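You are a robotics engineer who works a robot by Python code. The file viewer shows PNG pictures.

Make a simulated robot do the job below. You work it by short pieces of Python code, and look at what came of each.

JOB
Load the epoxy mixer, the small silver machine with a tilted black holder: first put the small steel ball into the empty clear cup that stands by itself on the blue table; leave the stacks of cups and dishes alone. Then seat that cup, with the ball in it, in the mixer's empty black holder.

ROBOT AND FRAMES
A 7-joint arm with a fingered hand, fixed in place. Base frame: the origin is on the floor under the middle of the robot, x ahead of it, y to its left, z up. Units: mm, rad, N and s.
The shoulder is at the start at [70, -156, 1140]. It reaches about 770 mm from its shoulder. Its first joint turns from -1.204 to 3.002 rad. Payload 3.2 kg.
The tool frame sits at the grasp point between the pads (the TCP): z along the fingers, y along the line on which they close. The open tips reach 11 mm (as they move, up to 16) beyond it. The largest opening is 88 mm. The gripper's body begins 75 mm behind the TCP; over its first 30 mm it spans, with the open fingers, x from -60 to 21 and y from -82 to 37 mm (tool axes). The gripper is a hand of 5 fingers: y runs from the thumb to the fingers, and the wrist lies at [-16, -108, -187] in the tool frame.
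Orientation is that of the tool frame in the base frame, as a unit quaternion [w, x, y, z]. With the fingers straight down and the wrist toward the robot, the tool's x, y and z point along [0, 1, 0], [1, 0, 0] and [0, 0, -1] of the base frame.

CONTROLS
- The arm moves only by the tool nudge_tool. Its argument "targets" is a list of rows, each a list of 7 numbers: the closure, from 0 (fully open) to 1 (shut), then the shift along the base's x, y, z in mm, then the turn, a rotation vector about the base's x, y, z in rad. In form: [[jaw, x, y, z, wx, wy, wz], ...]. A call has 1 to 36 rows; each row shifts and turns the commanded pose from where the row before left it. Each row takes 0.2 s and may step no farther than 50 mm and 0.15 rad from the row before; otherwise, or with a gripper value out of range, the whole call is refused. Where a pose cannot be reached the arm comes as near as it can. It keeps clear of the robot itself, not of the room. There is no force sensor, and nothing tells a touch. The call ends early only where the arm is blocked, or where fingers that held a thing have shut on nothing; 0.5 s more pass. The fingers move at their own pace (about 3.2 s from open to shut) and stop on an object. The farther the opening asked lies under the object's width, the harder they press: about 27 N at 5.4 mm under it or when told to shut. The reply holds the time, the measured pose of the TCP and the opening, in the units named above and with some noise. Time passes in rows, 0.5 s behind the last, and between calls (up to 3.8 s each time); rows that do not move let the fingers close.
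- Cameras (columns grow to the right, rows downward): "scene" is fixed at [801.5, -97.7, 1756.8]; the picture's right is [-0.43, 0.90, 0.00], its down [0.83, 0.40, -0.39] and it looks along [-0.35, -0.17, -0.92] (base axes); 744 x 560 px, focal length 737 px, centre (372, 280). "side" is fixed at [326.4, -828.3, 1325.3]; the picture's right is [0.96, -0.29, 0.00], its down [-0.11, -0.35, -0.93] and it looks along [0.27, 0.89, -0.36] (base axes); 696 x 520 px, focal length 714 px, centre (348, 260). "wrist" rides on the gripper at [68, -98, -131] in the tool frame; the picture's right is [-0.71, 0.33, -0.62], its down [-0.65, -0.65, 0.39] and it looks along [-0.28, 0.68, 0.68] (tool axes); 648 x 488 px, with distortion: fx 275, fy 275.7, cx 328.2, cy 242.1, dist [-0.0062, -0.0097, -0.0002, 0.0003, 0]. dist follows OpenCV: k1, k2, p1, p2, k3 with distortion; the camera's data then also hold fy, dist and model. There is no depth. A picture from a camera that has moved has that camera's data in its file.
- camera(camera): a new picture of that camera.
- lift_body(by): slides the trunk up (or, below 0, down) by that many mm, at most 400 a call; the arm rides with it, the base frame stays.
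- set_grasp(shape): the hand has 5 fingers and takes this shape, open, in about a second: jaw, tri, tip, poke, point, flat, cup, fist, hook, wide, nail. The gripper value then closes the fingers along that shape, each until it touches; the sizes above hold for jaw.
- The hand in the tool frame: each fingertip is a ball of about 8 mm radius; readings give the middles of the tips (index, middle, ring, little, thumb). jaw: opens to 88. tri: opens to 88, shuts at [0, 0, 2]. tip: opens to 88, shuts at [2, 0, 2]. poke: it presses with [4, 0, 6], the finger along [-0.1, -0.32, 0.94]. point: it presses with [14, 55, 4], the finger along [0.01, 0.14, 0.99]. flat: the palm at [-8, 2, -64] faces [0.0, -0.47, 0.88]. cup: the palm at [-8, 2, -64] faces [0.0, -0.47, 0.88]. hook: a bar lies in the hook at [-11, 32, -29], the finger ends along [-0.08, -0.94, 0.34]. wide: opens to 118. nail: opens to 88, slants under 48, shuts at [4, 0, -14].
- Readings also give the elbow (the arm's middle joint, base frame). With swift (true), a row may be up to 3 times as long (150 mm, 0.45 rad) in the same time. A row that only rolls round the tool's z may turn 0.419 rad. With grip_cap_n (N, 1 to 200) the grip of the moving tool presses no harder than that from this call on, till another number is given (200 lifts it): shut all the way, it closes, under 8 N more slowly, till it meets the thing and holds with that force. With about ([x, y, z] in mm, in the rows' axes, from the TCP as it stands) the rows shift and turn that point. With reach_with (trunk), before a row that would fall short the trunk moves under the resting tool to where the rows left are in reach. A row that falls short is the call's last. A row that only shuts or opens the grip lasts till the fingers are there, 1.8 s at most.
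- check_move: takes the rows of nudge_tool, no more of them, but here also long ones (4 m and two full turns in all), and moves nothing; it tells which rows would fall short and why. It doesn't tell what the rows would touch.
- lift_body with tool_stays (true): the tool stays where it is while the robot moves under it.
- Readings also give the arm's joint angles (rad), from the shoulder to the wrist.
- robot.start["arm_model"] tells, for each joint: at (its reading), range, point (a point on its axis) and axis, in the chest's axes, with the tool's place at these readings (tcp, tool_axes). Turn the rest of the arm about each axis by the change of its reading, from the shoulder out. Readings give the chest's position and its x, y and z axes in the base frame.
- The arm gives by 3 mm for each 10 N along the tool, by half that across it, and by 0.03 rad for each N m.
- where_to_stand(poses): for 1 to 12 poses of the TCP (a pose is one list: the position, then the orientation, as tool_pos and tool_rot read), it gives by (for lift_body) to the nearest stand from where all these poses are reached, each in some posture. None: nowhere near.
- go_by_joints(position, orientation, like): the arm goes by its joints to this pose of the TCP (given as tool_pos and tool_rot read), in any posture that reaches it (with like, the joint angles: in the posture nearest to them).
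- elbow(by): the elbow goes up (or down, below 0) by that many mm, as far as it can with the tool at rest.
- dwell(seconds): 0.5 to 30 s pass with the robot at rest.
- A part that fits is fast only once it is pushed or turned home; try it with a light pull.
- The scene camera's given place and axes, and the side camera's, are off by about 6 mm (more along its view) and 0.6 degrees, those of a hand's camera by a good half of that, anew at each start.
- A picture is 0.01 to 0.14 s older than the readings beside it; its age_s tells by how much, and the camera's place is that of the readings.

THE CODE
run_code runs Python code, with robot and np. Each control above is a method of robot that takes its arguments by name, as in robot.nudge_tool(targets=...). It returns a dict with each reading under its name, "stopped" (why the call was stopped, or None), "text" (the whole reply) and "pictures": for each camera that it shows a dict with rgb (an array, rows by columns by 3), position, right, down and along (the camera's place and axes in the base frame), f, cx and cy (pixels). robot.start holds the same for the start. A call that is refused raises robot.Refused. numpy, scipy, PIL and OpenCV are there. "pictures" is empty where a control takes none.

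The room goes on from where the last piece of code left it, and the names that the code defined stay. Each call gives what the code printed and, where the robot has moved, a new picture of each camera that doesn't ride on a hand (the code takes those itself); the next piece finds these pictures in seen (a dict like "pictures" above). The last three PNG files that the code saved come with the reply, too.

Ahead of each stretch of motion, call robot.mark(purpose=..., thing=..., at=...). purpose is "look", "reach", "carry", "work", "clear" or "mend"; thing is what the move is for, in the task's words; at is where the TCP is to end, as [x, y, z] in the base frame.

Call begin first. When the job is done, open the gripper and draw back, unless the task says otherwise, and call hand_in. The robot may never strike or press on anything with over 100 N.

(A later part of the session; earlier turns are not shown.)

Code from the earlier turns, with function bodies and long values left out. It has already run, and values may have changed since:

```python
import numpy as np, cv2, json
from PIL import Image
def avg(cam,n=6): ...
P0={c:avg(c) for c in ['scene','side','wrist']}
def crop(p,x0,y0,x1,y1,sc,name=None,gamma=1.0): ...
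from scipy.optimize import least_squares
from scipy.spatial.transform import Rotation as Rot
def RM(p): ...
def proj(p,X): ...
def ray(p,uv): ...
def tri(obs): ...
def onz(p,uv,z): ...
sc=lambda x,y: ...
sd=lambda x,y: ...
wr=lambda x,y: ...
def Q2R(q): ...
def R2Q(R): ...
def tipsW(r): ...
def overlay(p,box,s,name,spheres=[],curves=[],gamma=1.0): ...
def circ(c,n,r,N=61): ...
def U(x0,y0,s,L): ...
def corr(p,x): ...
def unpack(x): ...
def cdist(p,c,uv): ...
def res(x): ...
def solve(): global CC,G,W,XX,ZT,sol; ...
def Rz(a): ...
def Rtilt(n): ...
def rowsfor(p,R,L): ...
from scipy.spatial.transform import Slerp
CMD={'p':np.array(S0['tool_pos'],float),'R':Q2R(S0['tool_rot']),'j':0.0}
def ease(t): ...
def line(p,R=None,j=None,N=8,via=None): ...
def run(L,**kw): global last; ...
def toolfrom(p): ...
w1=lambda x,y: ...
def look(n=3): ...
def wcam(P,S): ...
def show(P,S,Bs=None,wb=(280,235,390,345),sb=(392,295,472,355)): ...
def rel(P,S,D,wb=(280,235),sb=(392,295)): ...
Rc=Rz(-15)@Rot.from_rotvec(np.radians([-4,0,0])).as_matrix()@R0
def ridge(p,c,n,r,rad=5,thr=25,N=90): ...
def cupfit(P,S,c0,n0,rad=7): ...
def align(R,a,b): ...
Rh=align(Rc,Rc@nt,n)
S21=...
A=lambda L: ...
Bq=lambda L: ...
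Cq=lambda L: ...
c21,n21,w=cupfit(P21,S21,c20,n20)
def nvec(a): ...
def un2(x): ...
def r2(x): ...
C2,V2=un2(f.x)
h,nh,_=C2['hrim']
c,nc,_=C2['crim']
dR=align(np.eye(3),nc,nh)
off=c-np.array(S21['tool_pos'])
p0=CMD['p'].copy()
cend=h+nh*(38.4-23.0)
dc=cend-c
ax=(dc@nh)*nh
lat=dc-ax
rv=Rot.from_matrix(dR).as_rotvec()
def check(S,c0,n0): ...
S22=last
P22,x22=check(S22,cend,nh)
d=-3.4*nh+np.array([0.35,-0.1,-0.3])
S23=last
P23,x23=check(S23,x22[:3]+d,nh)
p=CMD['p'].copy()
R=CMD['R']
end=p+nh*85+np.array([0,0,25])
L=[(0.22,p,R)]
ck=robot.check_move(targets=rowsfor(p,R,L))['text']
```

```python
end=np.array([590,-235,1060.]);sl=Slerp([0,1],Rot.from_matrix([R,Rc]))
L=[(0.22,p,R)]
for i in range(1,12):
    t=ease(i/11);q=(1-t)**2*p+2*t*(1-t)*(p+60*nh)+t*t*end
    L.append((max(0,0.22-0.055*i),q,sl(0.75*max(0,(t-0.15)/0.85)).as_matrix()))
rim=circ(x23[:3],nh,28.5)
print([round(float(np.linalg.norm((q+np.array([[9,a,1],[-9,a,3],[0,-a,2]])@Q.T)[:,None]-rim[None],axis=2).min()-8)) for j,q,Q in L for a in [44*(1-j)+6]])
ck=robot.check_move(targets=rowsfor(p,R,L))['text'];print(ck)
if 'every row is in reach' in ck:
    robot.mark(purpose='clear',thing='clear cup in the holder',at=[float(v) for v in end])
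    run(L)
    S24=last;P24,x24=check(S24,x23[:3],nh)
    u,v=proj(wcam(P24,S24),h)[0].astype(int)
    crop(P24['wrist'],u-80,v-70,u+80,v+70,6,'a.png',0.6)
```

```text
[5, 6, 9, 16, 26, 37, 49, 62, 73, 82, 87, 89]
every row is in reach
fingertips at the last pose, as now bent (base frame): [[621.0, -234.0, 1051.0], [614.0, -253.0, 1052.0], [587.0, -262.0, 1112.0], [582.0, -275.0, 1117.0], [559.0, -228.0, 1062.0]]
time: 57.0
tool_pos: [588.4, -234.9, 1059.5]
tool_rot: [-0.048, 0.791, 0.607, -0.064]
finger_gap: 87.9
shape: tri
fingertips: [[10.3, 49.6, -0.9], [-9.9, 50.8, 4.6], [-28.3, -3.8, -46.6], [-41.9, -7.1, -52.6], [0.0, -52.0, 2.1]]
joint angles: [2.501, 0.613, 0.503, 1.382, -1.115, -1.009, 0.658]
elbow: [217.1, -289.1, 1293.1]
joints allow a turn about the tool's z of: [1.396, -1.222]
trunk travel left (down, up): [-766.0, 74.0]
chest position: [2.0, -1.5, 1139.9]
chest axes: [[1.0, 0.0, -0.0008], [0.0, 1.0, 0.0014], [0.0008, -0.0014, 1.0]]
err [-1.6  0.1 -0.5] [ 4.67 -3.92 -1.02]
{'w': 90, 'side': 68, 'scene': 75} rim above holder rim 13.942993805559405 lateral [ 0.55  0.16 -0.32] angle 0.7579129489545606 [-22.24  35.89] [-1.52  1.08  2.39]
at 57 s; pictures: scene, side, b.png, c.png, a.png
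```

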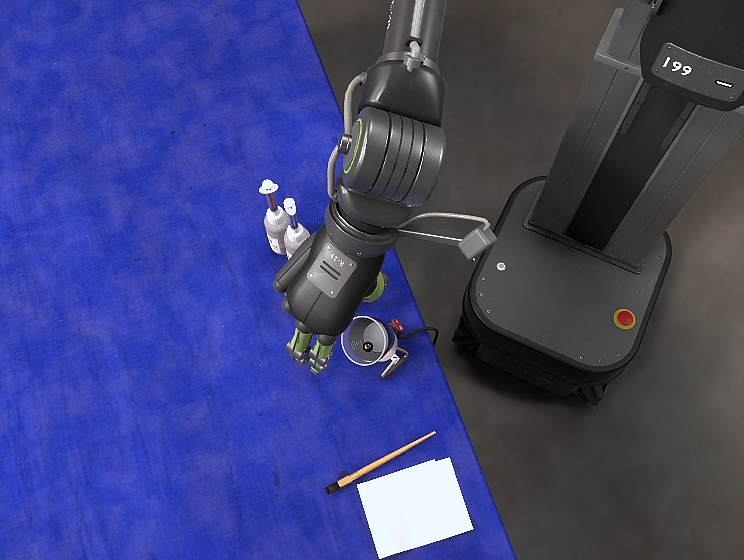

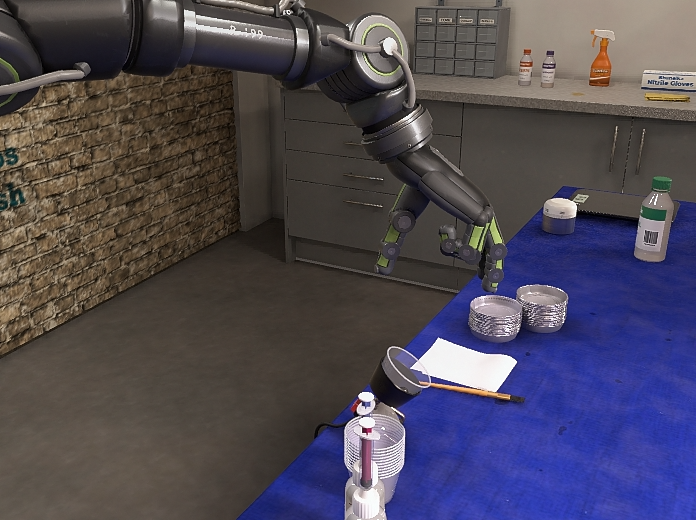

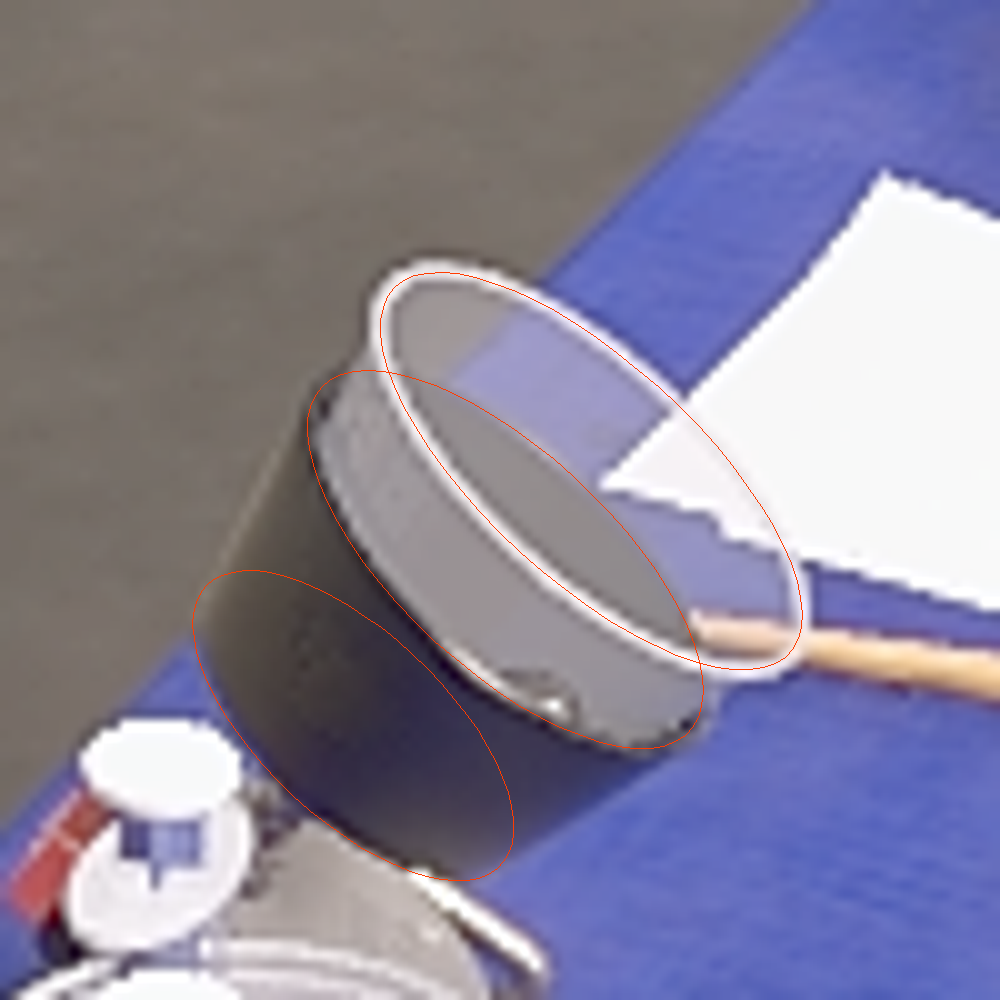

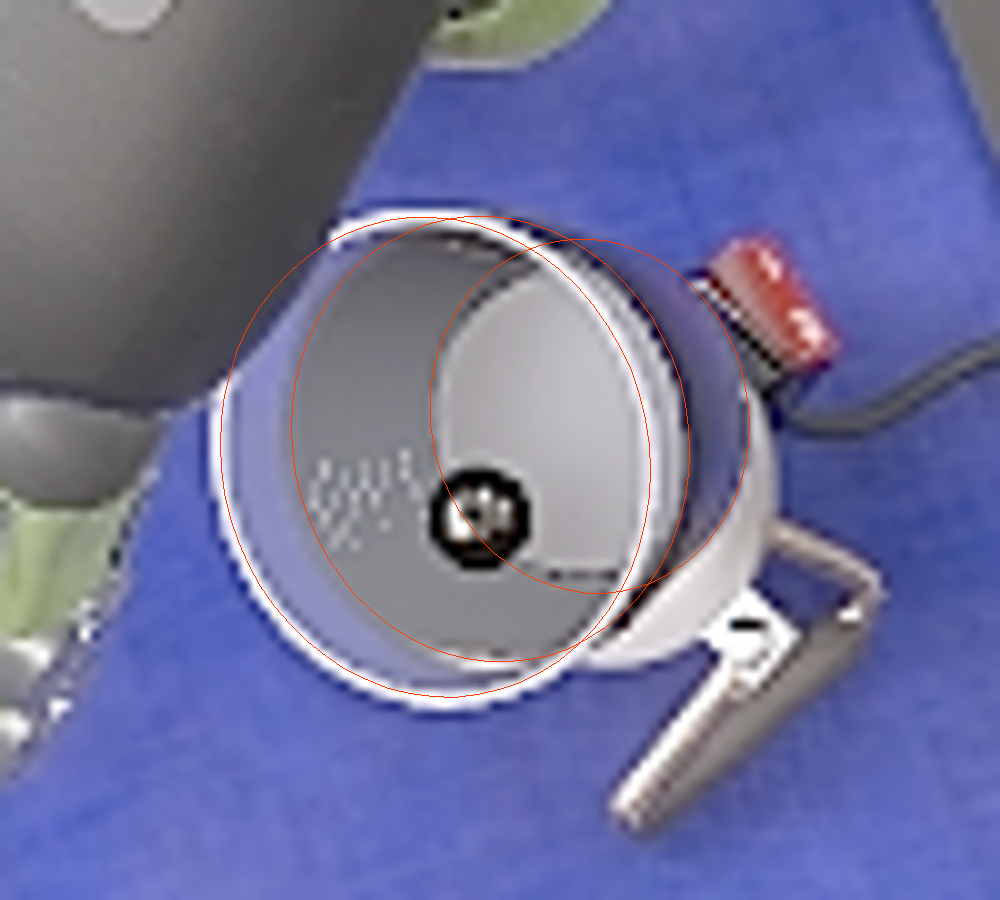

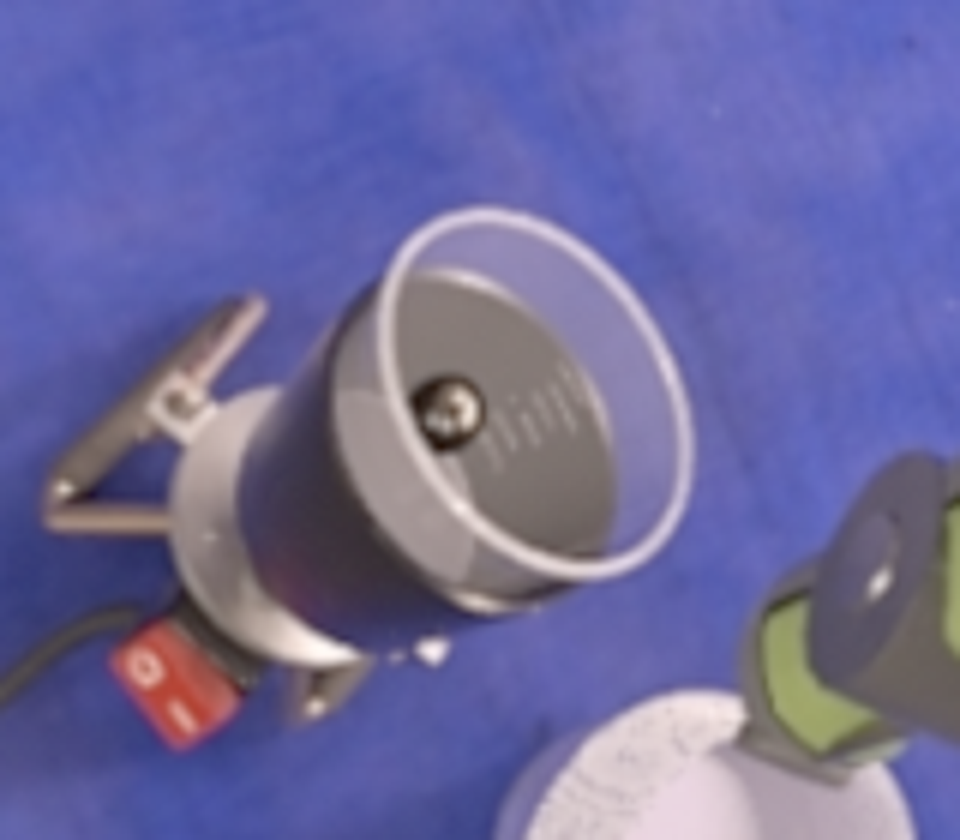

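```python
im=Image.new('RGB',(1680,780))
im.paste(crop(P0['scene'],345,430,485,560,6),(0,0));im.paste(crop(P24['scene'],345,430,485,560,6),(840,0));im.save('a.png')
im=Image.new('RGB',(1740,780))
im.paste(crop(P0['side'],310,260,600,520,3),(0,0));im.paste(crop(P24['side'],310,260,600,520,3),(870,0));im.save('b.png')
```

```text
at 57 s; pictures: a.png, b.png
```

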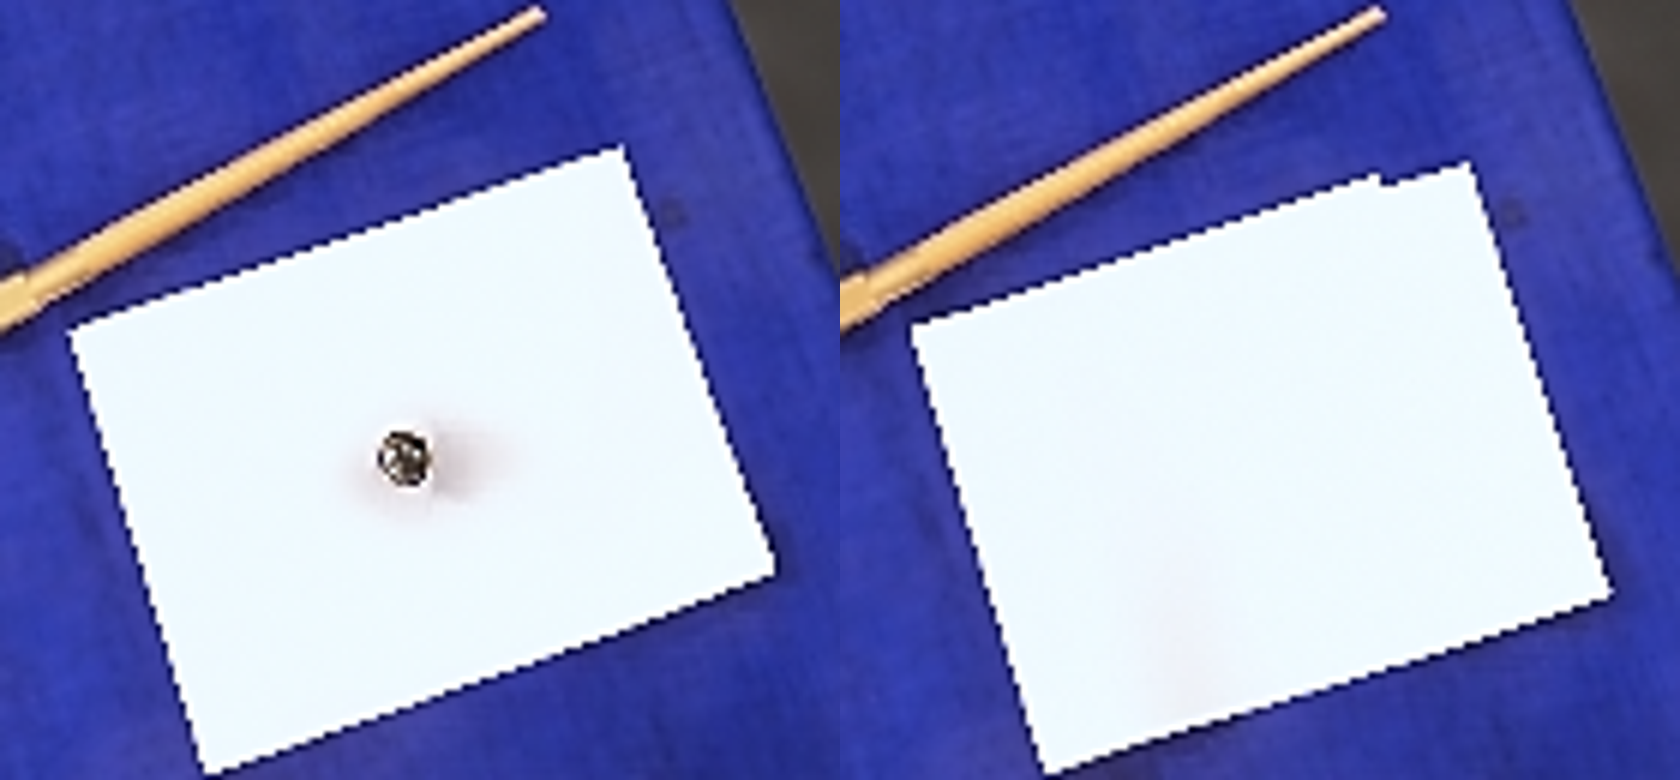

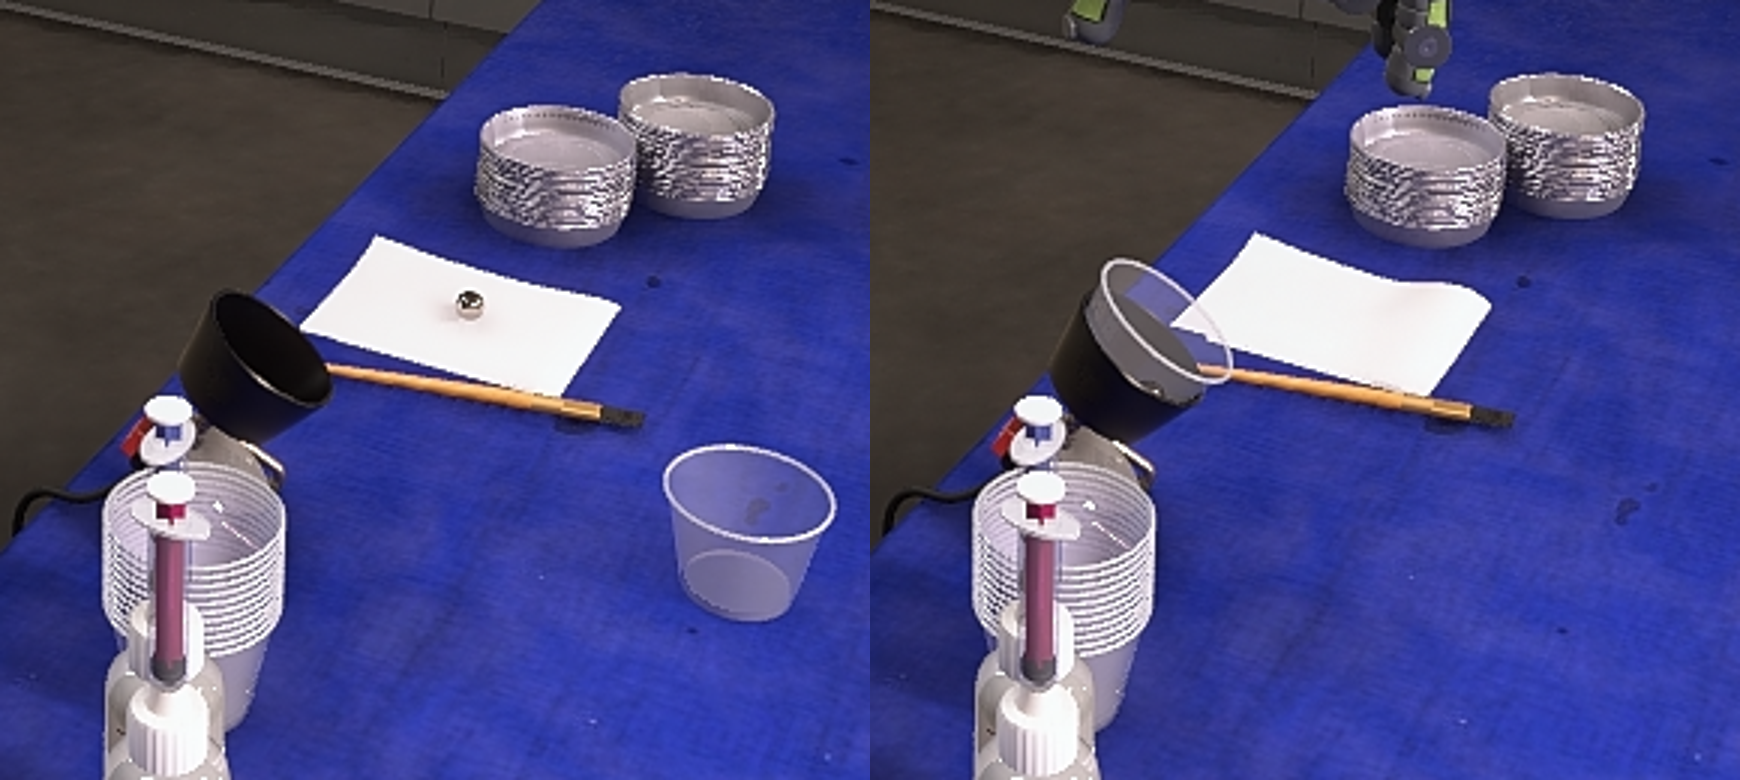

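Request:
hand_in()

```text
Handed in.
```

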